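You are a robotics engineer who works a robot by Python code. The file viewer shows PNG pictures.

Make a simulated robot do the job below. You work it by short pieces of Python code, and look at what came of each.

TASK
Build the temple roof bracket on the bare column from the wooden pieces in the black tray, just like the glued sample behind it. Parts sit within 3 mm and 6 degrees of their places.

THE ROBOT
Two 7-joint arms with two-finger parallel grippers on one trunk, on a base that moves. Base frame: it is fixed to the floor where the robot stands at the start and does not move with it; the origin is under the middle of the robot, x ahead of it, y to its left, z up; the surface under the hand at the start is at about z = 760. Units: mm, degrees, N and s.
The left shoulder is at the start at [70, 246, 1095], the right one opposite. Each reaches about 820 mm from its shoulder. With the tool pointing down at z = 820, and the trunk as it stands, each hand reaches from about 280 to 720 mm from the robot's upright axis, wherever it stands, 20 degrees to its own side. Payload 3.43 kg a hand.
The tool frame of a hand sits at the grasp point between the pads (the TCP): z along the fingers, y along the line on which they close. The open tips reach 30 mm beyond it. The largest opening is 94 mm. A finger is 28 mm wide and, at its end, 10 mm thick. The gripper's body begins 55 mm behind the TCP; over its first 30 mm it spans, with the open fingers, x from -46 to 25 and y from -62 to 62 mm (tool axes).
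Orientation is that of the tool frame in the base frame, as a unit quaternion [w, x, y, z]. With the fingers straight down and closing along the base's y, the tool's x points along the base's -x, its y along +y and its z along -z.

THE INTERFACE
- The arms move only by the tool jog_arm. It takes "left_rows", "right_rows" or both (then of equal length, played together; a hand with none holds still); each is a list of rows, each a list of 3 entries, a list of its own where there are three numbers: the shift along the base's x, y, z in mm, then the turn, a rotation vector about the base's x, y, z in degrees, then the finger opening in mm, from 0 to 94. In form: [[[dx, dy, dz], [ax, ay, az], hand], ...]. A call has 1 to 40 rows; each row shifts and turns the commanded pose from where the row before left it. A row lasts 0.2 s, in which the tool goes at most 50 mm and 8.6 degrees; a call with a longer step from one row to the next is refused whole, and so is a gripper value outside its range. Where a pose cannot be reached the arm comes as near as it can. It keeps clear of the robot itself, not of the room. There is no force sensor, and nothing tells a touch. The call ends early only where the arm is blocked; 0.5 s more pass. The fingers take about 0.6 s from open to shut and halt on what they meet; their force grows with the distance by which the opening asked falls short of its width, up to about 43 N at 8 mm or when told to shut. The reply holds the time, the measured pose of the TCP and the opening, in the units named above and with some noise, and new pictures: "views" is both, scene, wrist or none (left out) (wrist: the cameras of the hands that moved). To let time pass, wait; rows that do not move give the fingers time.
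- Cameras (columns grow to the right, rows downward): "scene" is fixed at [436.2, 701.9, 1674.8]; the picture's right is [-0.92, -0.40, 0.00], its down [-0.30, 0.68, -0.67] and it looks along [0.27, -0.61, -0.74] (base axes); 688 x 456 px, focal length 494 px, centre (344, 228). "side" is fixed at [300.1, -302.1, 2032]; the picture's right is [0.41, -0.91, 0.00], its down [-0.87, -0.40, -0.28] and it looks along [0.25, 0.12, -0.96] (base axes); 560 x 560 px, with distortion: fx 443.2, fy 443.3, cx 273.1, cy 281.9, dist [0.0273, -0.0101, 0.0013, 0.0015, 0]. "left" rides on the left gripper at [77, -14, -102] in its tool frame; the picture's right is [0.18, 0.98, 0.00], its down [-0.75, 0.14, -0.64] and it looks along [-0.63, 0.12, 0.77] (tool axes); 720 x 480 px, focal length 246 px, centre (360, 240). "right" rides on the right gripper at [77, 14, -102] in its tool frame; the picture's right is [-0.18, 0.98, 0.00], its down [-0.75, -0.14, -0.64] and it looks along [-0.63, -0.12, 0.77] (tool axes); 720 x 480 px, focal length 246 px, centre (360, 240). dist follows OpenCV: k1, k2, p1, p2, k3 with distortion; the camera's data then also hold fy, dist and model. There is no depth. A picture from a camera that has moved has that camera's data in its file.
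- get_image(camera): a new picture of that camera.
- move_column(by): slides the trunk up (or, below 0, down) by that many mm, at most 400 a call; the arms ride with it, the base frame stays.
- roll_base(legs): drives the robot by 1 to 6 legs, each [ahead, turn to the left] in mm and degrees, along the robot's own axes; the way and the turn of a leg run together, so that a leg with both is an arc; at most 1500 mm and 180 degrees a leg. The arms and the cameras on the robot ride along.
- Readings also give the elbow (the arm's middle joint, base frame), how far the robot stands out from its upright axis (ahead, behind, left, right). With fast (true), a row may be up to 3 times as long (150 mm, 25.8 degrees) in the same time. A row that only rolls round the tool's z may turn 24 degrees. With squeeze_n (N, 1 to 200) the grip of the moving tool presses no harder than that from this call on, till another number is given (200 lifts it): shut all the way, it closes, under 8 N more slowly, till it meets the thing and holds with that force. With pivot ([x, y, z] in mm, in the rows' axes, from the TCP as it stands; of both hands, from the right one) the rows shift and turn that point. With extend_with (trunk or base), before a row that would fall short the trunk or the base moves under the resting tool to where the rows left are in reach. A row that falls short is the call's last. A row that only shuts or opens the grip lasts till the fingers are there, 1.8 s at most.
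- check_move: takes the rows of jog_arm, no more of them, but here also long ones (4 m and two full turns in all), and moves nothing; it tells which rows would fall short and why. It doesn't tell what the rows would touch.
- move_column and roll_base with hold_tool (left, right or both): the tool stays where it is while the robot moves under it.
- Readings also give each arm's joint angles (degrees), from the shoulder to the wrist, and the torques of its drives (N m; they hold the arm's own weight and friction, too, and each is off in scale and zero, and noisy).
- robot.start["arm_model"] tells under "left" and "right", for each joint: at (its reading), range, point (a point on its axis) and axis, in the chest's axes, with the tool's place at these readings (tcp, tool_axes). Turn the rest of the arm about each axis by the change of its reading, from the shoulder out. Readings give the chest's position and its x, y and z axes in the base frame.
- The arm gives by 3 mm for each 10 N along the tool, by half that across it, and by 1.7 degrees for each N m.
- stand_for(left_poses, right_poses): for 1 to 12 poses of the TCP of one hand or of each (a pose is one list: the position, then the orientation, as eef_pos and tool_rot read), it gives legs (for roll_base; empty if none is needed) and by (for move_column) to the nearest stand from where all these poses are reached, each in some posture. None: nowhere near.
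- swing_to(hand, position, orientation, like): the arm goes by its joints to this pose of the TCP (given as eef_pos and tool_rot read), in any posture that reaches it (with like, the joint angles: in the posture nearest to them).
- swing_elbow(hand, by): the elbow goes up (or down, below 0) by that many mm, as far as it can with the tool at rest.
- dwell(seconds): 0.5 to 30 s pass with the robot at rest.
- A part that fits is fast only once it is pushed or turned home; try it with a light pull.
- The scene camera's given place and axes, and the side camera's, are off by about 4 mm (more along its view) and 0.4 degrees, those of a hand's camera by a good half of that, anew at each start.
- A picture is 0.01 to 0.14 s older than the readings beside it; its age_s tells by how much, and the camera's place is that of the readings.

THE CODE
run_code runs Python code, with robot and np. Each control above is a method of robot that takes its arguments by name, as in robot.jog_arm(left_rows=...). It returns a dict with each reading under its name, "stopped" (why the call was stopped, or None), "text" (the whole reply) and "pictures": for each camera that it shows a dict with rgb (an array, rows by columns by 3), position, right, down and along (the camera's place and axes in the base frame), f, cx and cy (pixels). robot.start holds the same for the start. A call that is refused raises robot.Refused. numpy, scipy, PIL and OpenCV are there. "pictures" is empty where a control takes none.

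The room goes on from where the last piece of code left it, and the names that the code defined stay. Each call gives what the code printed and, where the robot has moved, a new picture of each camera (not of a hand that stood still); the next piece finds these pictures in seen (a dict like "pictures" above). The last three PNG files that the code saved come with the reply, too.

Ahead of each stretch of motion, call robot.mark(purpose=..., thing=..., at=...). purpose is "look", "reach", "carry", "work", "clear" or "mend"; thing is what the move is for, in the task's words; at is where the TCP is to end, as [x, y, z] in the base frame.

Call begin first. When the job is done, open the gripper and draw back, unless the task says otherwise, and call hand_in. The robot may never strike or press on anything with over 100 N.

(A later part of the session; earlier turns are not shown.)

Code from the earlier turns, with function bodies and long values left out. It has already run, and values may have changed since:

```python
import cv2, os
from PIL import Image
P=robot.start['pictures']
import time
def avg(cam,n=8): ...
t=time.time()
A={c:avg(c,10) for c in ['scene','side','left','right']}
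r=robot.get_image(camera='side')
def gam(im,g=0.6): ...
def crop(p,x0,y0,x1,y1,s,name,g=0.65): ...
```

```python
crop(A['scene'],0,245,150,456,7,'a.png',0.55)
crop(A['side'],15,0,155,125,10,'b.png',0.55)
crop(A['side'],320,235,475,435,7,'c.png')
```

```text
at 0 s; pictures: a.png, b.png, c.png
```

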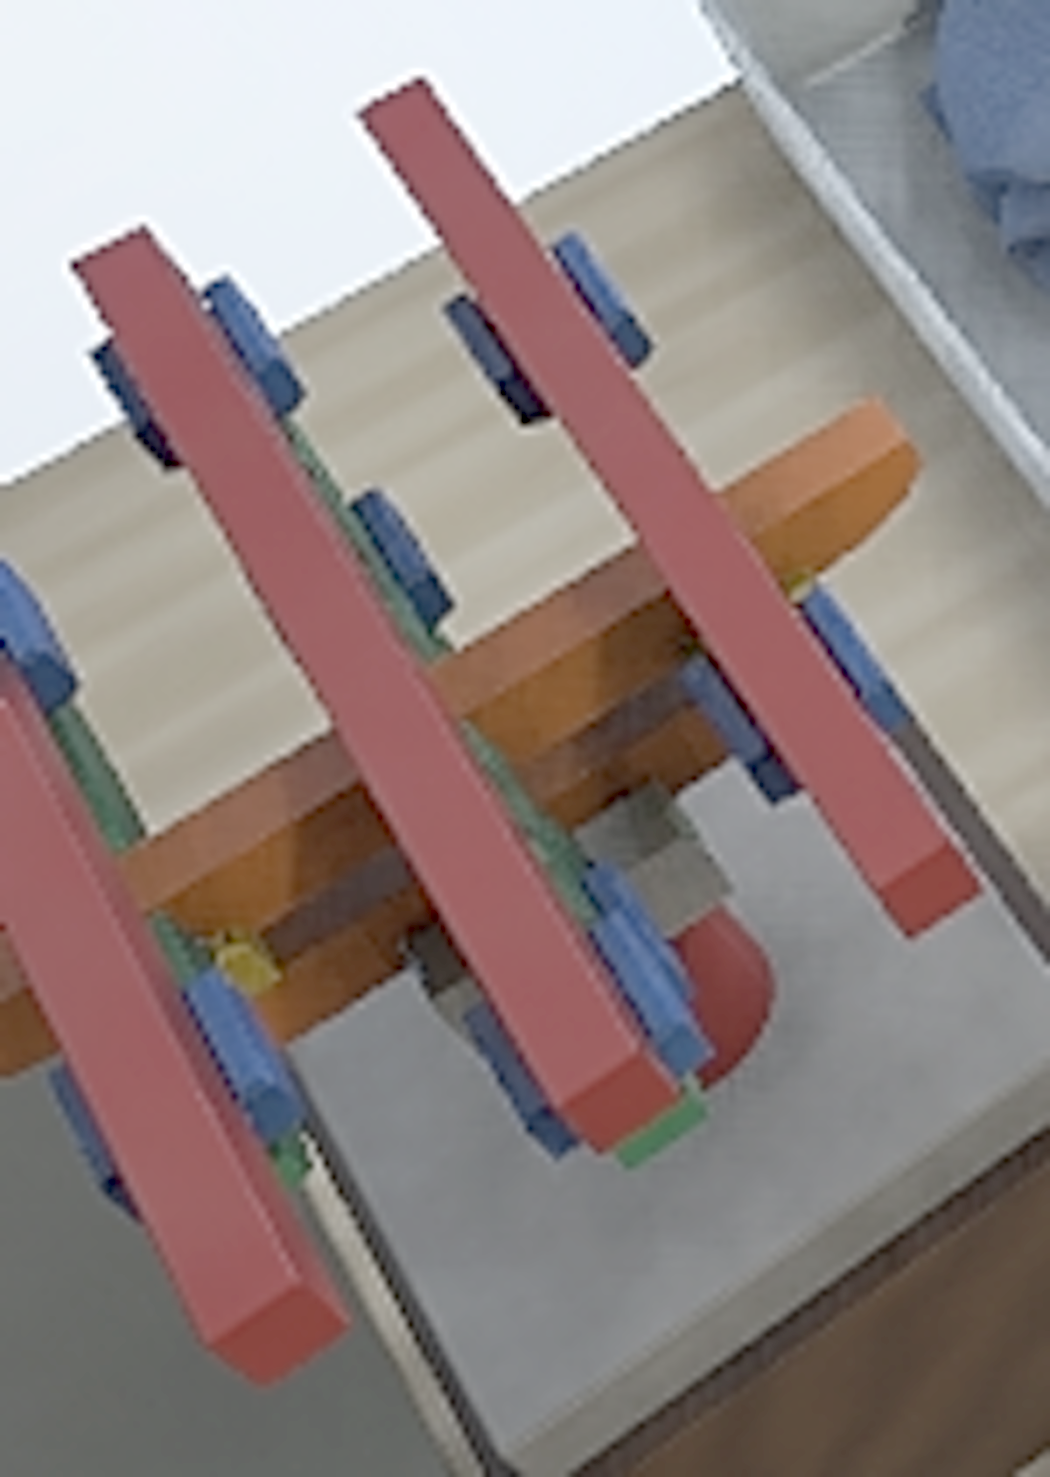

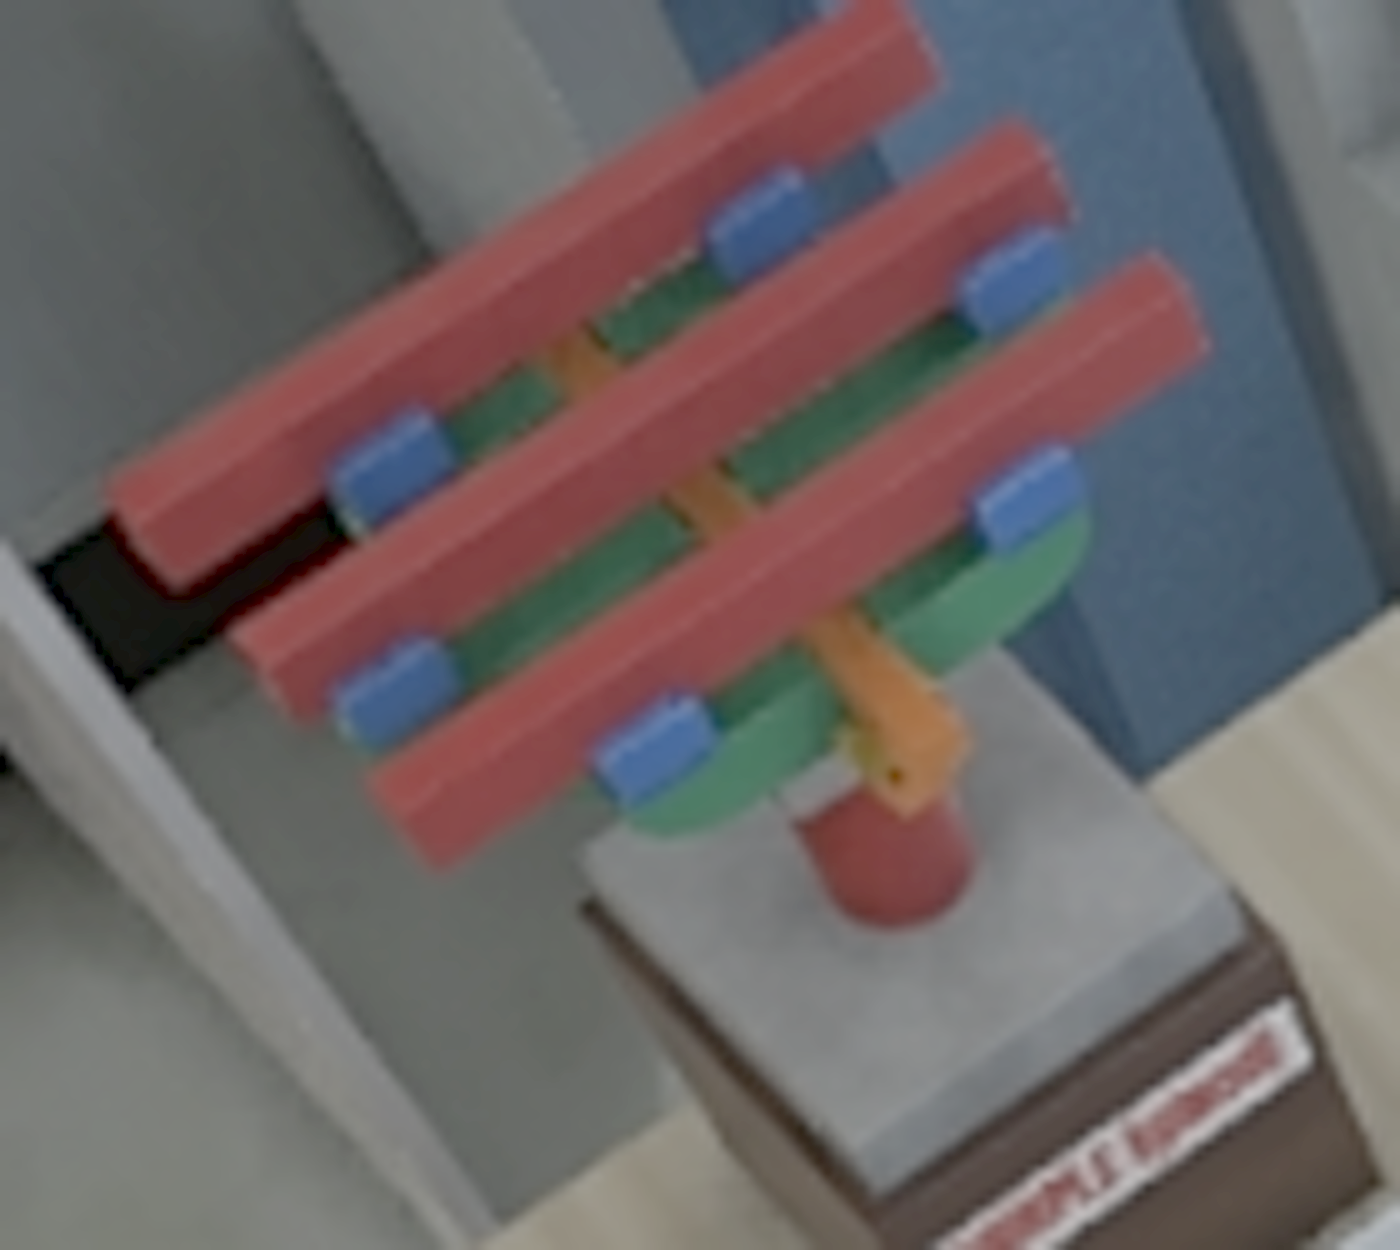

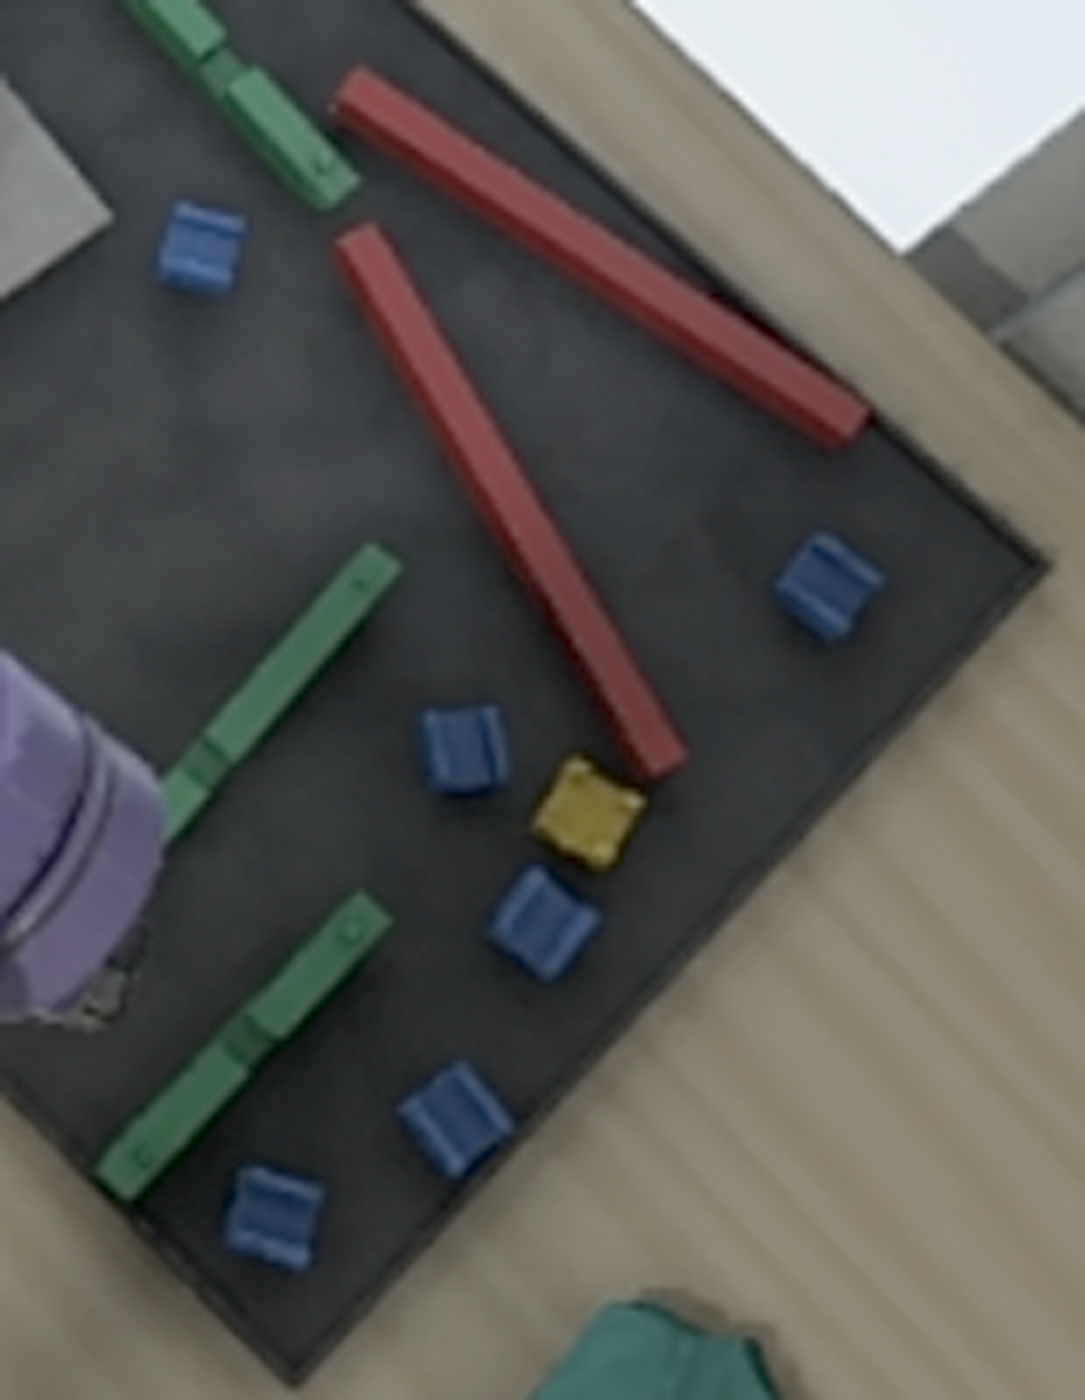

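```python
lib = r'''
import numpy as np, cv2
from PIL import Image
from scipy.spatial.transform import Rotation as Rot
from scipy.optimize import least_squares
def camR(p):
    R=np.array([p['right'],p['down'],p['along']],float).T
    u,_,vt=np.linalg.svd(R); return u@vt
def mkcam(p):
    return dict(R=camR(p),t=np.array(p['position'],float),f=p['f'],fy=p.get('fy',p['f']),cx=p['cx'],cy=p['cy'],dist=p.get('dist',None))
def proj(c,X):
    X=np.asarray(X,float); q=(X-c['t'])@c['R']
    x=q[...,0]/q[...,2]; y=q[...,1]/q[...,2]
    if c['dist'] is not None:
        k1,k2,p1,p2,k3=c['dist']; r2=x*x+y*y; d=1+k1*r2+k2*r2*r2+k3*r2**3
        x,y=x*d+2*p1*x*y+p2*(r2+2*x*x), y*d+p1*(r2+2*y*y)+2*p2*x*y
    return np.stack([c['f']*x+c['cx'],c['fy']*y+c['cy']],-1)
def ray(c,uv):
    uv=np.asarray(uv,float); x0=(uv[...,0]-c['cx'])/c['f']; y0=(uv[...,1]-c['cy'])/c['fy']; x,y=x0,y0
    if c['dist'] is not None:
        k1,k2,p1,p2,k3=c['dist']
        for i in range(8):
            r2=x*x+y*y; d=1+k1*r2+k2*r2*r2+k3*r2**3
            x,y=(x0-2*p1*x*y-p2*(r2+2*x*x))/d,(y0-p1*(r2+2*y*y)-2*p2*x*y)/d
    d=np.stack([x,y,np.ones_like(x)],-1)@c['R'].T
    return d/np.linalg.norm(d,axis=-1,keepdims=True)
def onz(c,uv,z):
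    d=ray(c,uv); s=(z-c['t'][2])/d[...,2]
    return c['t']+d*s[...,None]
def tri(obs):
    M=np.zeros((3,3)); b=np.zeros(3)
    for c,uv in obs:
        d=ray(c,uv); Q=np.eye(3)-np.outer(d,d); M+=Q; b+=Q@c['t']
    X=np.linalg.solve(M,b)
    return X,[np.round(proj(c,X)-uv,2) for c,uv in obs]
def gam(im,g=0.6):
    return (255*(np.clip(im.astype(np.float32),0,255)/255)**g).astype(np.uint8)
def crop(p,x0,y0,x1,y1,s,name,g=0.65):
    im=p['rgb'] if isinstance(p,dict) else p
    im=im[y0:y1,x0:x1]
    im=cv2.resize(im,None,fx=s,fy=s,interpolation=cv2.INTER_CUBIC)
    Image.fromarray(gam(im,g)).save(name)
def q2R(q):
    return Rot.from_quat([q[1],q[2],q[3],q[0]]).as_matrix()
def R2q(R):
    q=Rot.from_matrix(R).as_quat(); return [q[3],q[0],q[1],q[2]]
def Rz(a):
    a=np.radians(a); c,s=np.cos(a),np.sin(a); return np.array([[c,-s,0],[s,c,0],[0,0,1.]])
'''
open('lib.py','w').write(lib); exec(lib)
np.set_printoptions(precision=2,suppress=True,linewidth=160)
C={k:mkcam(v) for k,v in A.items()}
sa=lambda X,Y:(230+X/6,130+Y/6)
sb=lambda X,Y:(350+X/7,80+Y/7)
da=lambda X,Y:(190+X/8,165+Y/8)
db=lambda X,Y:(320+X/7,235+Y/7)
ra=lambda X,Y:(170+X/5,60+Y/5)
rb=lambda X,Y:(500+X/7,150+Y/7)
la=lambda X,Y:(X/3.5,30+Y/3.5)
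pts={
'base_far':[('scene',sa(700,326)),('side',da(940,524))],
'base_left':[('scene',sa(903,508)),('side',da(638,733))],
'base_near':[('scene',sa(1153,371)),('side',da(860,1030))],
'base_right':[('scene',sa(945,200)),('side',da(1170,805))],
'tenon':[('scene',sa(929,238)),('side',da(914,707))],
'trayNL':[('scene',sa(838,1108)),('side',(170+38/4,140+425/4)),('right',rb(1270,200)),('left',la(1350,716))],
'trayFL':[('scene',sa(55,460)),('side',(170+465/4,140+50/4))],
'trayFR':[('scene',sb(507,80)),('side',db(1052,566))],
'trayNR':[('right',ra(70,65)),('side',db(295,1388))],
'GLpeg1':[('scene',sb(622,418)),('side',db(360,580)),('right',ra(748,952)),('left',la(302,632))],
'GLpeg2':[('scene',sb(1054,628)),('right',ra(766,428)),('left',la(233,291))],
'G3peg1':[('scene',sb(968,434)),('side',db(351,932)),('left',la(43,378))],
'G3peg2':[('scene',sb(1229,568)),('side',db(143,1155)),('right',ra(464,260))],
'OSpeg1':[('scene',sa(266,560)),('side',da(558,95))],
'OSpeg2':[('scene',sa(478,712)),('side',da(346,303)),('right',rb(565,862))],
'G1peg1':[('scene',sa(416,278)),('side',da(1005,211))],
'G1peg2':[('scene',sa(574,135)),('side',da(1267,376))],
'G2peg1':[('scene',sa(688,175)),('side',da(1196,507))],
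'G2peg2':[('scene',sa(887,72)),('side',da(1410,742))],
'capA':[('scene',sa(1035,657)),('side',da(385,834)),('right',rb(378,398))],
'capB':[('scene',sa(977,716)),('side',da(305,772)),('right',rb(560,410))],
'capC':[('scene',sa(1060,763)),('side',da(233,848)),('right',rb(680,265))],
'capD':[('scene',sa(1117,704)),('side',da(313,912)),('right',rb(507,255))],
}
for k,o in pts.items():
    X,e=tri([(C[c],np.array(uv)) for c,uv in o]); print(k,X,e)
```

```text
base_far [ 816.05 -180.04  783.51] [array([-1.58, -0.99]), array([-0.63,  1.51])]
base_left [ 693.57 -110.68  784.52] [array([-1.26, -0.73]), array([-0.51,  1.1 ])]
base_near [ 623.42 -231.4   783.32] [array([-1.2 , -0.65]), array([-0.54,  1.09])]
base_right [ 746.88 -301.44  784.59] [array([-1.81, -1.09]), array([-0.82,  1.79])]
tenon [ 722.02 -205.29  846.86] [array([-1.54, -0.93]), array([-0.66,  1.47])]
trayNL [614.76 159.35 769.48] [array([-1.1 , -0.96]), array([-1.92,  0.68]), array([-2.45, -0.97]), array([-1.  ,  1.02])]
trayFL [1043.8    -8.96  767.41] [array([-1.71, -1.15]), array([-0.49,  1.6 ])]
trayFR [ 772.49 -710.61  764.38] [array([-1.46, -0.9 ]), array([-0.88,  1.77])]
trayNR [ 344.74 -543.75  762.5 ] [array([1.28, 3.09]), array([-0.58,  1.11])]
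GLpeg1 [ 644.48 -449.92  790.29] [array([-1.6 , -0.75]), array([-0.84,  0.7 ]), array([0.17, 0.08]), array([-1.41, -1.24])]
GLpeg2 [ 452.64 -386.9   791.86] [array([-0.78, -0.1 ]), array([ 0.66, -0.46]), array([-1.81, -1.26])]
G3peg1 [ 511.67 -497.2   789.03] [array([-1.48, -0.61]), array([-0.72,  0.72]), array([-1.36, -1.28])]
G3peg2 [ 398.35 -454.63  788.46] [array([-1.23, -0.39]), array([-0.82,  1.06]), array([-0.58,  0.22])]
OSpeg1 [917.55  25.81 792.36] [array([-1.36, -0.88]), array([-0.41,  1.21])]
OSpeg2 [803.09  63.53 792.66] [array([-1.18, -0.81]), array([-0.8 ,  1.05]), array([-0.66,  0.22])]
G1peg1 [ 942.23 -152.41  790.29] [array([-1.86, -1.25]), array([-0.68,  1.84])]
G1peg2 [ 919.52 -270.24  790.11] [array([-1.73, -1.17]), array([-0.72,  1.81])]
G2peg1 [ 859.36 -265.81  789.15] [array([-1.64, -1.07]), array([-0.7 ,  1.67])]
G2peg2 [ 803.44 -372.79  789.68] [array([-1.96, -1.24]), array([-0.93,  2.07])]
capA [615.08 -44.47 797.57] [array([-1.6 , -0.94]), array([-0.69,  1.25]), array([-0.06, -0.1 ])]
capB [624.3   -5.97 800.12] [array([-1.14, -1.05]), array([-1.22,  0.83]), array([-1.44,  0.09])]
capC [587.34   4.49 801.54] [array([-1.08, -0.99]), array([-1.09,  0.73]), array([-1.33,  0.01])]
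capD [577.55 -32.62 800.83] [array([-1.37, -1.2 ]), array([-1.09,  0.79]), array([-1.03, -0.47])]
at 0 s; pictures: none, as the robot has not moved
```

```python
sc=lambda X,Y:(X/7,245+Y/7)
dc=lambda X,Y:(15+X/10,Y/10)
pts={
'beamA_far_top_R':[('scene',sc(423,74)),('side',dc(1183,283))],
'beamA_far_top_L':[('scene',sc(357,114)),('side',dc(1157,250))],
'beamA_near_top_R':[('scene',sc(948,835)),('side',dc(397,815))],
'beamA_near_top_L':[('scene',sc(875,882)),('side',dc(365,778))],
'beamA_near_bot_R':[('scene',sc(983,888)),('side',dc(443,873))],
'beamB_far_top_L':[('scene',sc(68,263)),('side',dc(1015,117))],
'beamB_near_top_L':[('scene',sc(557,1103)),('side',dc(228,632))],
'beamC_near_top_L':[('scene',sc(205,1345)),('side',dc(105,487))],
'beamC_near_top_R':[('scene',sc(297,1283)),('side',dc(133,523))],
'beamC_near_bot_R':[('scene',sc(350,1327)),('side',dc(180,590))],
'orange_top_R':[('scene',sc(870,397)),('side',dc(955,700))],
'base_nearR':[('scene',(793/5,240+787/5)),('side',dc(857,1150))],
'base_nearL':[('scene',sc(503,1452)),('side',dc(580,850))],
}
for k,o in pts.items():
    X,e=tri([(C[c],np.array(uv)) for c,uv in o]); print(k,X,e)
crop(A['side'],95,90,160,145,18,'a.png',0.7)
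```

```text
beamA_far_top_R [1030.79  437.87 1082.3 ] [array([-2.53, -1.49]), array([-0.06,  1.78])]
beamA_far_top_L [1038.72  451.04 1079.85] [array([-2.86, -1.65]), array([-0.06,  1.98])]
beamA_near_top_R [ 802.75  537.59 1083.3 ] [array([-1.23, -0.69]), array([-0.11,  0.73])]
beamA_near_top_L [ 808.66  550.48 1083.78] [array([-1.29, -0.71]), array([-0.11,  0.75])]
beamA_near_bot_R [ 804.07  537.3  1060.51] [array([-1.46, -0.83]), array([-0.15,  0.87])]
beamB_far_top_L [1061.26  506.38 1081.56] [array([-2.49, -1.33]), array([0.01, 1.61])]
beamB_near_top_L [ 831.83  605.61 1084.33] [array([-1.51, -0.79]), array([-0.09,  0.83])]
beamC_near_top_L [ 857.81  660.73 1082.3 ] [array([-2.07, -0.99]), array([-0.07,  1.06])]
beamC_near_top_R [ 850.7   646.98 1083.35] [array([-1.92, -0.94]), array([-0.07,  1.01])]
beamC_near_bot_R [ 851.36  646.88 1060.89] [array([-1.41, -0.69]), array([-0.07,  0.74])]
orange_top_R [ 910.73  452.28 1048.04] [array([-3.05, -1.8 ]), array([-0.26,  2.06])]
base_nearR [852.83 516.26 893.89] [array([-3.82, -2.23]), array([-0.62,  2.39])]
base_nearL [908.98 639.55 903.64] [array([-1.96, -1.01]), array([-0.18,  1.1 ])]
at 0 s; pictures: a.png
```

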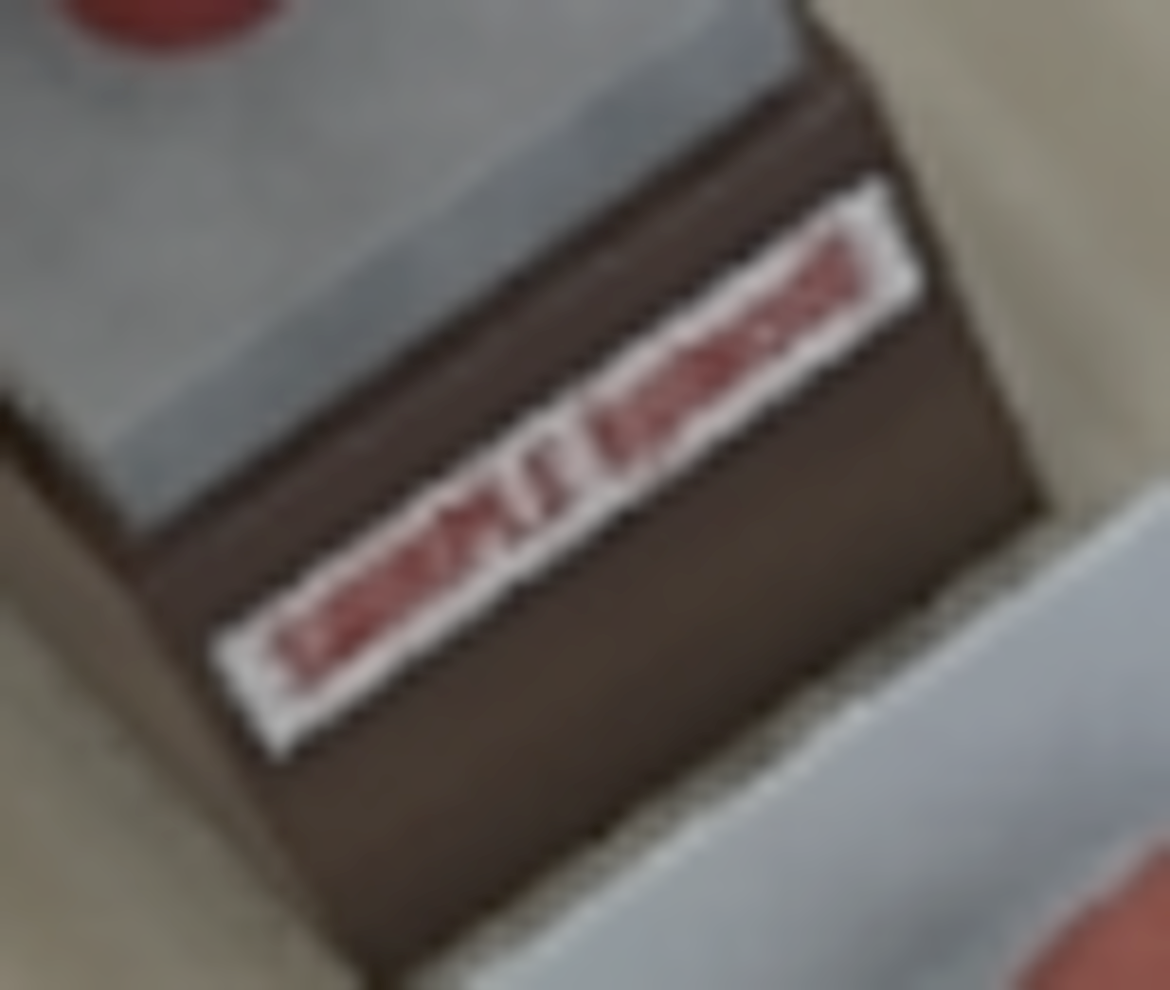

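```python
for uv in [(33,147),(122,255),(260,402),(400,557),(197,32),(559,412),(440,558)]:
    X=onz(C['side'],np.array(uv,float),760); 
    print(uv,X, 'tray frame',(Rz(21)@X)[:2])
print('legs', onz(C['scene'],np.array([543,295.]),0), onz(C['scene'],np.array([597,205.]),700))
for uv in [(120,415),(135,392),(178,380),(210,388),(240,455),(238,480)]:
    print('base',uv,onz(C['side'],np.array(uv,float),200))
ps=[robot.get_image(camera='right')['pictures']['right'] for i in range(5)]
for p in ps: print(p['position'],p['along'],p['age_s'])
def downR(yaw):
    return Rz(yaw)@np.diag([-1.,1,-1])
def pose(x,y,z,yaw): return [x,y,z]+[float(v) for v in R2q(downR(yaw))]
rp=[pose(720,-205,870,-30),pose(720,-205,980,60),pose(930,-210,800,-10),pose(860,-500,800,-20),pose(740,-640,800,-20),pose(400,-520,800,-20),pose(455,-476,800,-20)]
lp=[pose(720,-205,870,-30),pose(720,-205,980,-120),pose(970,-100,800,-10),pose(860,45,800,-20),pose(600,-20,800,-20),pose(620,70,800,-20)]
print(robot.stand_for(left_poses=lp,right_poses=rp)['text'])
print(robot.stand_for(right_poses=rp+lp[2:])['text'])
crop(A['side'],0,240,280,560,4,'a.png')
crop(A['scene'],450,0,688,456,3,'b.png')
```

```text
(33, 147) [729.77 752.66 760.  ] tray frame [411.57 964.19]
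(122, 255) [524.25 303.97 760.  ] tray frame [380.5  471.66]
(260, 402) [ 306.98 -259.07  760.  ] tray frame [ 379.43 -131.85]
(400, 557) [ 115.11 -734.59  760.  ] tray frame [ 370.72 -644.55]
(197, 32) [1365.62  479.58  760.  ] tray frame [1103.05  937.12]
(559, 412) [  623.24 -1008.6    760.  ] tray frame [ 943.29 -718.27]
(440, 558) [ 155.02 -825.68  760.  ] tray frame [ 440.62 -715.28]
legs [ 149.34 -666.18    0.  ] [ 177.39 -459.79  700.  ]
base (120, 415) [ 38.02 242.18 200.  ]
base (135, 392) [138.73 231.91 200.  ]
base (178, 380) [250.79  97.27 200.  ]
base (210, 388) [276.01 -34.48 200.  ]
base (240, 455) [ 100.54 -252.42  200.  ]
base (238, 480) [  18.26 -283.53  200.  ]
[ 344.5 -315.5 1140.2] [ 0.63 -0.12 -0.77] 0.03
[ 344.5 -315.5 1140.2] [ 0.63 -0.12 -0.77] 0.03
[ 344.5 -315.5 1140.2] [ 0.63 -0.12 -0.77] 0.03
[ 344.5 -315.5 1140.2] [ 0.63 -0.12 -0.77] 0.03
[ 344.5 -315.5 1140.2] [ 0.63 -0.12 -0.77] 0.03
legs: [[0.0, 9.5], [456.2, 0.0], [0.0, -24.5]]
by: 100.0
legs: [[375.0, 0.0]]
by: 0.0
at 0 s; pictures: scene, side, a.png, b.png
```

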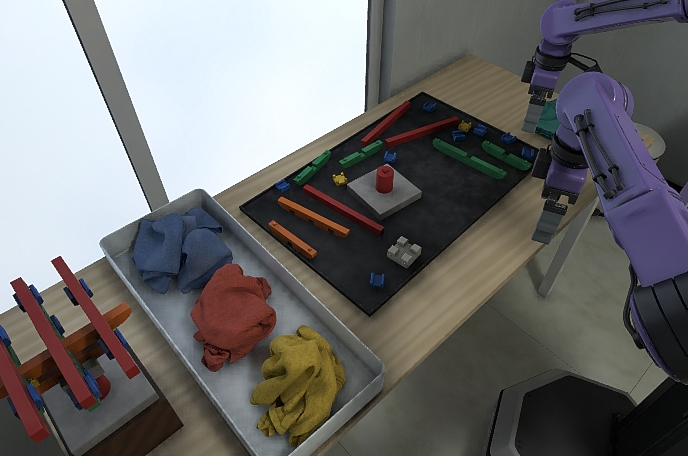

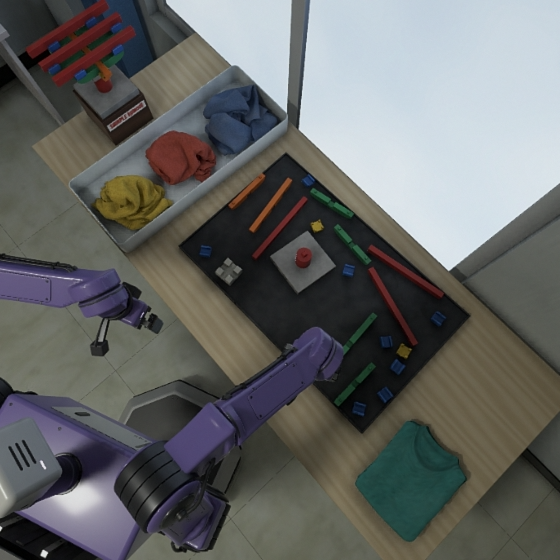

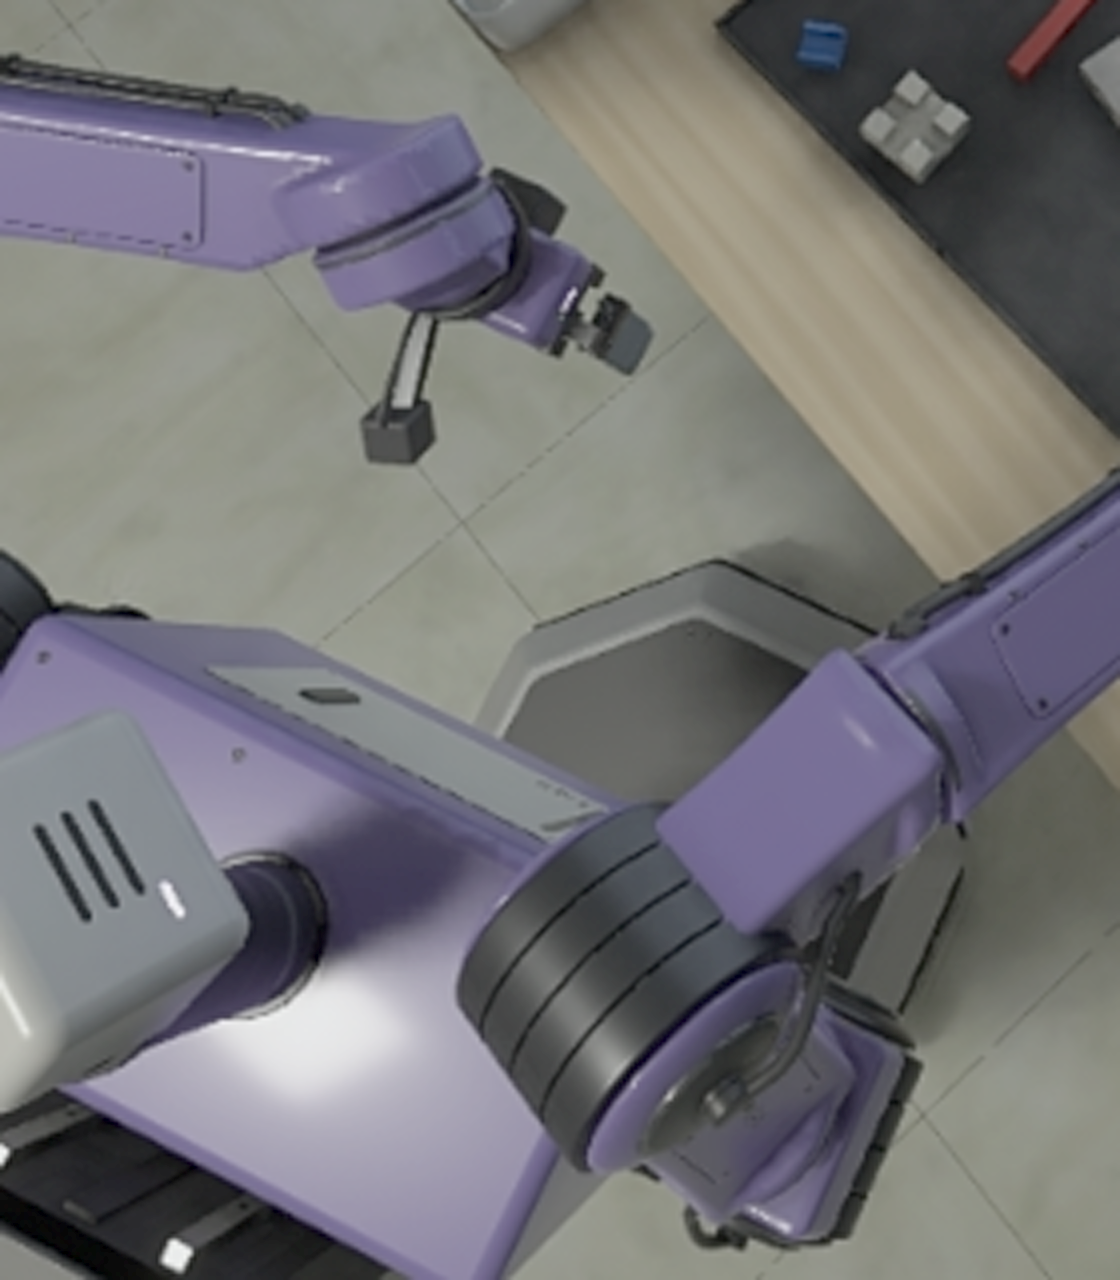

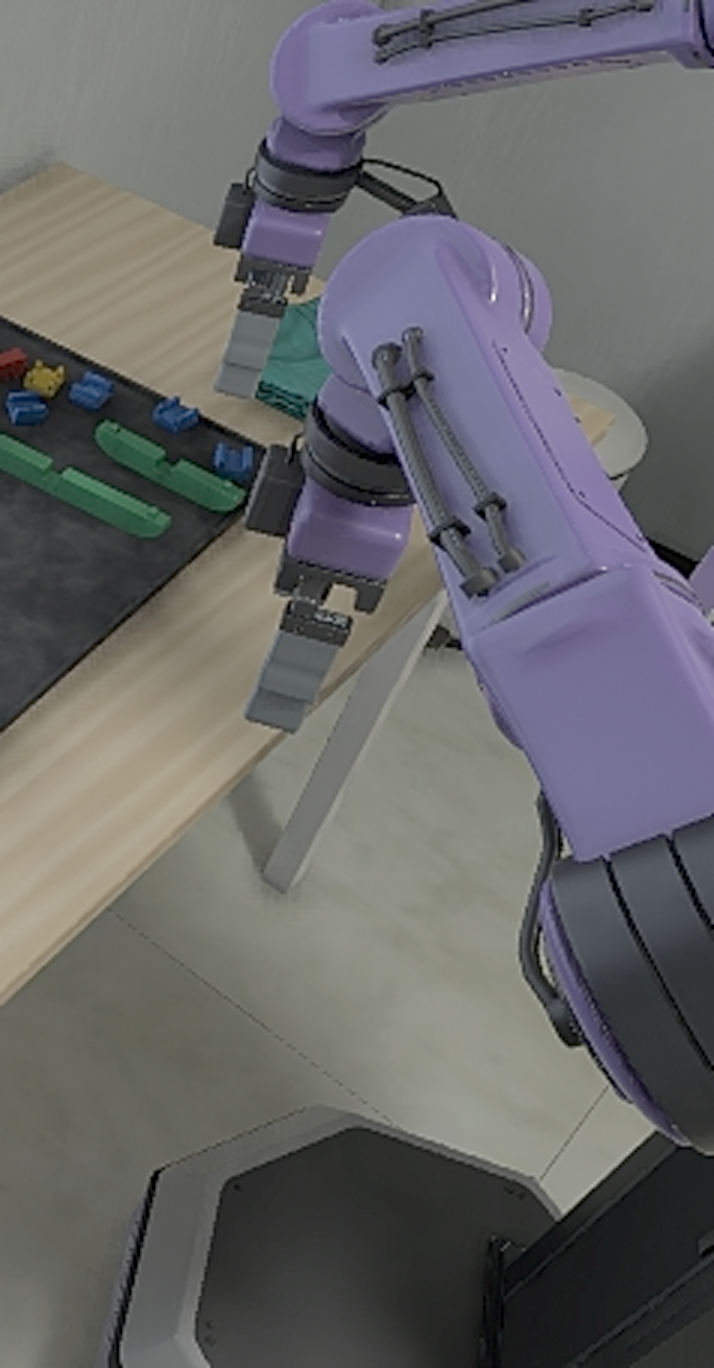

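```python
lib2 = r'''
from scipy.ndimage import map_coordinates, gaussian_filter1d
P={}; PRI={}
def par(k,v,s):
    P[k]=float(v); PRI[k]=(float(v),float(s))
class Rec:
    def __init__(s,d): s.d=d; s.k=set()
    def __getitem__(s,k): s.k.add(k); return s.d[k]
def rv(v):
    v=np.radians(np.asarray(v,float)); th=np.linalg.norm(v)
    K=np.array([[0,-v[2],v[1]],[v[2],0,-v[0]],[-v[1],v[0],0]])
    if th<1e-9: return np.eye(3)+K
    return np.eye(3)+np.sin(th)/th*K+(1-np.cos(th))/th**2*K@K
def frus(cx,cy,a0,b0,z0,a1,b1,z1,cx1=None,cy1=None):
    cx1=cx if cx1 is None else cx1; cy1=cy if cy1 is None else cy1
    s=[(-1,-1),(1,-1),(1,1),(-1,1)]
    return np.array([[cx+i*a0/2,cy+j*b0/2,z0] for i,j in s]+[[cx1+i*a1/2,cy1+j*b1/2,z1] for i,j in s],float)
def box(x0,x1,y0,y1,z0,z1):
    return frus((x0+x1)/2,(y0+y1)/2,abs(x1-x0),abs(y1-y0),z0,abs(x1-x0),abs(y1-y0),z1)
def exy(prof,y0,y1):
    return np.array([[x,y0,z] for x,z in prof]+[[x,y1,z] for x,z in prof],float)
def exx(prof,x0,x1):
    return np.array([[x0,y,z] for y,z in prof]+[[x1,y,z] for y,z in prof],float)
def cyl(r,z0,z1,n=32):
    a=np.arange(n)*2*np.pi/n
    return np.array([[r*np.cos(t),r*np.sin(t),z] for z in (z0,z1) for t in a])
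def planes(V):
    n=len(V)//2; c=V.mean(0); F=[list(range(n)),list(range(n,2*n))]+[[i,(i+1)%n,n+(i+1)%n,n+i] for i in range(n)]
    out=[]
    for f in F:
        Q=V[f]; m=Q.mean(0); nn=np.cross(Q-m,np.roll(Q,-1,0)-m).sum(0); l=np.linalg.norm(nn)
        if l<1e-9: continue
        nn/=l
        if nn@(m-c)<0: nn=-nn
        out.append(np.r_[nn,nn@m])
    return np.array(out)
def inside(PL,X):
    r=np.zeros(X.shape[:-1],bool)
    for pl in PL: r|=((X@pl[:,:3].T-pl[:,3])<=1e-7).all(-1)
    return r
def blocked(pl,X,D,t0):
    a=D@pl[:,:3].T; b=pl[:,3]-X@pl[:,:3].T
    with np.errstate(divide='ignore',invalid='ignore'): t=b/a
    lo=np.where(a<-1e-12,t,-np.inf).max(1); hi=np.where(a>1e-12,t,np.inf).min(1)
    return np.minimum(hi,1)-np.maximum(lo,t0)>t0
MODELS={}
def samples(kind,step,p=None):
    S=MODELS[kind](P if p is None else p); PL=[planes(V) for V in S]; Vall=np.concatenate(S)
    I=[];J=[];T=[];o=0
    for V in S:
        n=len(V)//2
        E=[(i,(i+1)%n) for i in range(n)]+[(n+i,n+(i+1)%n) for i in range(n)]+[(i,n+i) for i in range(n)]
        for i,j in E:
            L=np.linalg.norm(V[i]-V[j])
            if L<1.2: continue
            m=max(1,int(L/step))
            for t in (np.arange(m)+.5)/m: I.append(o+i);J.append(o+j);T.append(t)
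        o+=len(V)
    I=np.array(I);J=np.array(J);T=np.array(T)
    X=Vall[I]*(1-T[:,None])+Vall[J]*T[:,None]; D=Vall[J]-Vall[I]; D/=np.linalg.norm(D,axis=1)[:,None]
    u=np.cross(D,[.31,.57,.76]); u/=np.linalg.norm(u,axis=1)[:,None]; w=np.cross(D,u)
    a=(np.arange(36)+.37)*2*np.pi/36
    fr=inside(PL,X[:,None]+.05*(u[:,None]*np.cos(a)[None,:,None]+w[:,None]*np.sin(a)[None,:,None])).mean(1)
    k=(np.abs(fr-.5)>.09)&(fr<.95)
    return I[k],J[k],T[k],X[k],D[k],fr[k]
def viewcam(v,p):
    """camera in the world, and tool pose"""
    n=v['cam']; c=dict(v['c0'])
    d=np.array([p[n+'.x'],p[n+'.y'],p[n+'.z']]); r=rv([p[n+'.a'],p[n+'.b'],p[n+'.c']])
    if n in('left','right'):
        i=v['id']; Rt=rv([p[i+'.a'],p[i+'.b'],p[i+'.c']])@v['Rt']; tt=v['tt']+np.array([p[i+'.x'],p[i+'.y'],p[i+'.z']])
        Rc,tc=HE[n]
        c['R']=Rt@Rc@r; c['t']=tt+Rt@(tc+d)
        return c,Rt,tt
    c['R']=c['R']@r; c['t']=c['t']+d
    return c,None,None
def objpose(o,v,p,Rt,tt):
    R,t=o['pose'](p)
    if o.get('tool'):
        if o['tool']!=v['cam']: Rt,tt=v['tools'][o['tool']]
        return Rt@R,tt+Rt@t
    return R,t
def world_solids(v,p):
    c,Rt,tt=viewcam(v,p); out=[]
    for o in v['objs']:
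        R,t=objpose(o,v,p,Rt,tt)
        out+= [V@R.T+t for V in MODELS[o['kind']](p)]
    for h,(R,t) in v['tools'].items():
        if h==v['cam']: R,t=Rt,tt
        out+=[V@R.T+t for V in handsolids(h,v['w'][h],own=(h==v['cam']))]
    return out
def visible(v,names=None,pxstep=3.0):
    c,Rt,tt=viewcam(v,P); WS=world_solids(v,P); PL=[planes(V) for V in WS]
    H,W=v['im'].shape[:2]; BB=[]
    for V in WS:
        if (((V-c['t'])@c['R'][:,2])<5).any(): BB.append((-1e9,-1e9,1e9,1e9) if (((V-c['t'])@c['R'][:,2])>5).any() else (1e9,1e9,-1e9,-1e9))
        else: q=proj(c,V); BB.append((*q.min(0),*q.max(0)))
    out=[]
    for o in v['objs']:
        if names is not None and o['name'] not in names: continue
        R,t=objpose(o,v,P,Rt,tt); dep=(t-c['t'])@c['R'][:,2]
        if dep<15: continue
        q=proj(c,t)
        if q[0]<-300 or q[0]>W+300 or q[1]<-300 or q[1]>H+300: continue
        I,J,T,X,D,fr=samples(o['kind'],max(1.2,pxstep*dep/c['f']))
        X=X@R.T+t; D=D@R.T; uv=proj(c,X); tn=(proj(c,X+D*.1)-uv)*10; ln=np.linalg.norm(tn,axis=1); tn/=ln[:,None]+1e-9
        k=(((X-c['t'])@c['R'][:,2])>15)&(uv[:,0]>4)&(uv[:,0]<W-4)&(uv[:,1]>4)&(uv[:,1]<H-4)
        if v.get('mask') is not None:
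            k&=~v['mask'][np.clip(uv[:,1].astype(int),0,H-1),np.clip(uv[:,0].astype(int),0,W-1)]
        DD=c['t']-X; t0=0.03/np.linalg.norm(DD,axis=1)
        for pl,bb in zip(PL,BB):
            m=k&(uv[:,0]>=bb[0]-1)&(uv[:,0]<=bb[2]+1)&(uv[:,1]>=bb[1]-1)&(uv[:,1]<=bb[3]+1)
            if m.any(): k[np.where(m)[0][blocked(pl,X[m],DD[m],t0[m])]]=False
        if k.sum(): out.append(dict(v=v,o=o,I=I[k],J=J[k],T=T[k],uv=uv[k],tn=tn[k],X=X[k],D=D[k],fr=fr[k]))
    return out
def match(b,rng,gmin=2.5):
    im=b['v']['im']; uv=b['uv']; tn=b['tn']; nn=np.stack([-tn[:,1],tn[:,0]],1)
    s=np.arange(-rng-2,rng+2.01,.25); al=np.array([-1.,0,1.])
    Q=uv[:,None,None]+nn[:,None,None]*s[None,:,None,None]+tn[:,None,None]*al[None,None,:,None]-.5
    N=len(uv)
    pr=cv2.remap(im,Q[...,0].reshape(N,-1).astype(np.float32),Q[...,1].reshape(N,-1).astype(np.float32),cv2.INTER_CUBIC,borderMode=cv2.BORDER_REPLICATE).reshape(N,len(s),3,3).mean(2)
    g=gaussian_filter1d(pr,2.0,axis=1,order=1,mode='nearest')*4; g=np.linalg.norm(g,axis=2)
    pk=np.zeros_like(g,bool); pk[:,1:-1]=(g[:,1:-1]>g[:,:-2])&(g[:,1:-1]>=g[:,2:])&(np.abs(s[1:-1])<=rng)
    sc=np.where(pk,np.sqrt(g)*np.exp(-.5*(s/(rng*.7))**2),0); i=np.clip(sc.argmax(1),1,len(s)-2); a=np.arange(N)
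    g0,g1,g2=g[a,i-1],g[a,i],g[a,i+1]; off=s[i]+.25*.5*(g0-g2)/np.minimum(g0-2*g1+g2,-1e-6)
    ok=(sc[a,i]>0)&(g1>gmin)
    w=np.clip(g1/12,0,1)
    # close parallel model edges spoil each other
    d=uv[None]-uv[:,None]; dn=np.abs((d*nn[:,None]).sum(2)); dt=np.abs((d*tn[:,None]).sum(2))
    close=((dn>.25)&(dn<2.2)&(dt<2.0)).any(1); w=w*np.where(close,.4,1)
    return dict(v=b['v'],o=b['o'],I=b['I'][ok],J=b['J'][ok],T=b['T'][ok],nn=nn[ok],q=(uv+nn*off[:,None])[ok],w=w[ok]*b['v'].get('wt',1),n0=N)
def bres(m,p):
    v=m['v']; o=m['o']; c,Rt,tt=viewcam(v,p); R,t=objpose(o,v,p,Rt,tt)
    V=np.concatenate(MODELS[o['kind']](p)); X=V[m['I']]*(1-m['T'][:,None])+V[m['J']]*m['T'][:,None]
    return ((proj(c,X@R.T+t)-m['q'])*m['nn']).sum(1)
def solve(M,free,iters=2,sig=0.6,cs=0.6):
    free=list(free); ix={k:i for i,k in enumerate(free)}; n=len(free)
    for it in range(iters):
        Hs=np.zeros((n,n)); gs=np.zeros(n)
        for m in M:
            if len(m['I'])==0: continue
            rec=Rec(P); r=bres(m,rec); ks=[k for k in rec.k if k in ix]
            if not ks: continue
            Jm=np.empty((len(r),len(ks)))
            for j,k in enumerate(ks):
                x=P[k]; P[k]=x+1e-3; Jm[:,j]=(bres(m,P)-r)/1e-3; P[k]=x
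            w=m['w']**2/(1+(r/cs)**2)/sig**2; id_=[ix[k] for k in ks]
            Hs[np.ix_(id_,id_)]+=Jm.T@(Jm*w[:,None]); gs[id_]+=Jm.T@(w*r)
        for k,i in ix.items():
            mu,s=PRI[k]; Hs[i,i]+=1/s**2; gs[i]+=(P[k]-mu)/s**2
        dx=-np.linalg.solve(Hs,gs)
        for k,i in ix.items(): P[k]+=dx[i]
    sd=np.sqrt(np.diag(np.linalg.inv(Hs)))
    return dict(zip(free,sd))
def fit(views,names,free,rngs=(3,2,1.5),pxstep=3.0,extra=(),verbose=True):
    for rg in rngs:
        M=[match(b,rg) for v in views for b in visible(v,names,pxstep)]
        sd=solve(M+list(extra),free,2,cs=max(.45,rg/3))
    if verbose:
        for v in views:
            r=[bres(m,P) for m in M if m['v'] is v and len(m['I'])]
            if r: r=np.concatenate(r); print(v['id'],'n',len(r),'of',sum(m['n0'] for m in M if m['v'] is v),'med %.2f'%np.median(np.abs(r)),end=' | ')
        print()
    return sd,M
def overlay(v,name,roi=None,s=None,names=None,g=0.65,pad=12,draw=True,ret=False):
    B=visible(v,names,1.5); H,W=v['im'].shape[:2]
    if roi is None:
        U=np.concatenate([b['uv'] for b in B]); roi=(max(0,int(U[:,0].min()-pad)),max(0,int(U[:,1].min()-pad)),min(W,int(U[:,0].max()+pad)),min(H,int(U[:,1].max()+pad)))
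    x0,y0,x1,y1=roi
    if s is None: s=max(1,min(12,int(1300/max(x1-x0,y1-y0))))
    im=gam(cv2.resize(v['im'][y0:y1,x0:x1],None,fx=s,fy=s,interpolation=cv2.INTER_CUBIC),g).copy()
    if draw:
      for b in B:
        for u,t in zip(b['uv'],b['tn']):
            a=((u-[x0,y0])*s-.5-t*1.5)*16; e=((u-[x0,y0])*s-.5+t*1.5)*16
            cv2.line(im,tuple(a.astype(int).tolist()),tuple(e.astype(int).tolist()),(255,255,255) if b['o']['kind'] not in('cap','col') else (0,255,255),1,cv2.LINE_AA,4)
    if ret: return im
    Image.fromarray(im).save(name); return roi,s
def keys(*pre): return [k for k in P if any(k.startswith(a) for a in pre)]
def show(ks,sd=None): print('  '.join('%s=%.2f'%(k,P[k])+('(%.2f)'%sd[k] if sd and k in sd else '') for k in ks))
'''
open('lib2.py','w').write(lib2); exec(lib2)
mod = r'''
def endprof(p,L,x0,sg):
    H=p['d.H']; e=p['d.e']; r=p['d.r']; pts=[(x0,0),(L/2-r,0),(L/2-r*p['d.k1'],(H-e)*p['d.k2']),(L/2,H-e),(L/2,H),(x0,H)]
    return [(sg*x,z) for x,z in pts]
def arm(p,L,notches,up,peg):
    W=p['d.W'];H=p['d.H'];N=p['d.N'];S=[]
    for sg in(1,-1): S.append(exy(endprof(p,L,notches[-1]+N/2,sg),-W/2,W/2))
    for x in notches: S.append(box(x-N/2,x+N/2,-W/2,W/2,*((0,H-p['d.nd']) if up else (p['d.nd'],H))))
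    for a,b in zip(notches[:-1],notches[1:]): S.append(box(a+N/2,b-N/2,-W/2,W/2,0,H))
    if peg:
        for sg in(1,-1): S.append(frus(sg*peg,0,p['d.pw'],p['d.pw'],H,p['d.pw1'],p['d.pw1'],H+p['d.ph']))
    return S
MODELS['gs']=lambda p:arm(p,p['d.Ls'],[0],True,p['d.ps'])
MODELS['gl']=lambda p:arm(p,p['d.Ll'],[0],True,p['d.pl'])
MODELS['os']=lambda p:arm(p,p['d.Ls'],[0],False,p['d.ps'])
MODELS['ol']=lambda p:arm(p,p['d.Lo'],[-p['d.ps'],0,p['d.ps']],False,0)
MODELS['beam']=lambda p:[box(-p['d.Lb']/2,p['d.Lb']/2,-p['d.Wb']/2,p['d.Wb']/2,0,p['d.Hb'])]
def m_blue(p):
    a=p['d.ba']/2;b=p['d.bb']/2;s=p['d.bs']/2;h=p['d.bh'];e=p['d.be']
    return [box(-a,a,-b,b,0,h),box(-a,a,s,b,h,h+e),box(-a,a,-b,-s,h,h+e)]
def m_yel(p):
    a=p['d.ya']/2;s=p['d.ys']/2;h=p['d.bh'];e=p['d.be']
    return [box(-a,a,-a,a,0,h)]+[box(i*s,i*a,j*s,j*a,h,h+e) for i in(1,-1) for j in(1,-1)]
def m_cap(p):
    a=p['d.ca']/2;s=p['d.cs']/2;h=p['d.ch'];e=p['d.ce']
    return [box(-a,a,-a,a,0,h)]+[box(i*s,i*a,j*s,j*a,h,h+e) for i in(1,-1) for j in(1,-1)]
def m_col(p):
    a=p['d.pa']/2;h=p['d.pz'];H=p['d.colh']
    return [box(-a,a,-a,a,0,h),cyl(p['d.colr'],h,H),frus(0,0,p['d.tw'],p['d.tw'],H,p['d.tw1'],p['d.tw1'],H+p['d.th'])]
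MODELS.update(blue=m_blue,yel=m_yel,cap=m_cap,col=m_col)
def handsolids(h,w,own=True):
    S=[]
    for sg in(1,-1):
        y=w/2-1
        S.append(frus(0,sg*(y+6.5),30,13,31,31,17,-2,0,sg*(y+8.5)))
        S.append(frus(0,sg*(y+10),31,20,-2,34,24,-55,0,sg*(y+12)))
    S.append(box(-46,27,-63,63,-85,-53))
    return S
'''
open('mod.py','w').write(mod); exec(mod)
for k,v,s in [('W',16,1),('H',22,2),('N',17,1),('nd',11,2),('e',8,2),('r',22,5),('k1',.4,.1),('k2',.3,.1),('pw',6,1),('pw1',5,1),('ph',5,1),('Ls',148,3),('Ll',228,3),('Lo',200,5),('ps',60,1),('pl',100,1),('Lb',250,5),('Wb',16,1),('Hb',22,2),
 ('ba',28,2),('bb',28,2),('bs',18,1),('bh',11,2),('be',8,2),('ya',28,2),('ys',18,1),('ca',58,3),('cs',18,2),('ch',22,3),('ce',12,3),('pa',140,3),('pz',20,3),('colh',76,4),('colr',21,2),('tw',12,2),('tw1',10,2),('th',8,2)]: par('d.'+k,v,s)
par('trayz',763,3)
for n,sp,sa_ in [('scene',4,.4),('side',4,.4),('left',2,.25),('right',2,.25)]:
    for a in 'xyz': par(n+'.'+a,0,sp)
    for a in 'abc': par(n+'.'+a,0,sa_)
S0=robot.start
HE={}
for h in('left','right'):
    Rt=q2R(S0[h+'_tool_rot']); tt=np.array(S0[h+'_eef_pos']); c=C[h]
    print(h,S0[h+'_tool_rot'],Rt.T@(c['t']-tt),(Rt.T@c['R']).T.round(4).tolist())
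    HE[h]=(Rt.T@c['R'],Rt.T@(c['t']-tt))
print(open('now.json').read()[:3000]); print(os.listdir('pics')[:10])
```

```text
left [0.001, -0.001, 1.0, 0.0] [  76.42  -13.65 -102.75] [[0.184, 0.9829, -0.0002], [-0.7539, 0.141, -0.6417], [-0.6307, 0.1182, 0.767]]
right [0.001, 0.0, 1.0, 0.0] [  77.79   14.   -102.96] [[-0.1829, 0.9831, 0.0005], [-0.7548, -0.1401, -0.6408], [-0.6299, -0.1175, 0.7677]]
{"scene": "pics/050_scene", "right": "pics/050_right", "left": "pics/050_left", "side": "pics/050_side"}
['001_scene.png', '001_right.png', '012_side.png', '025_left.png', '019_side.png', '014_side.png', '043_right.json', '024_left.png', '047_right.json', '009_scene.png']
at 0 s; pictures: none, as the robot has not moved
```

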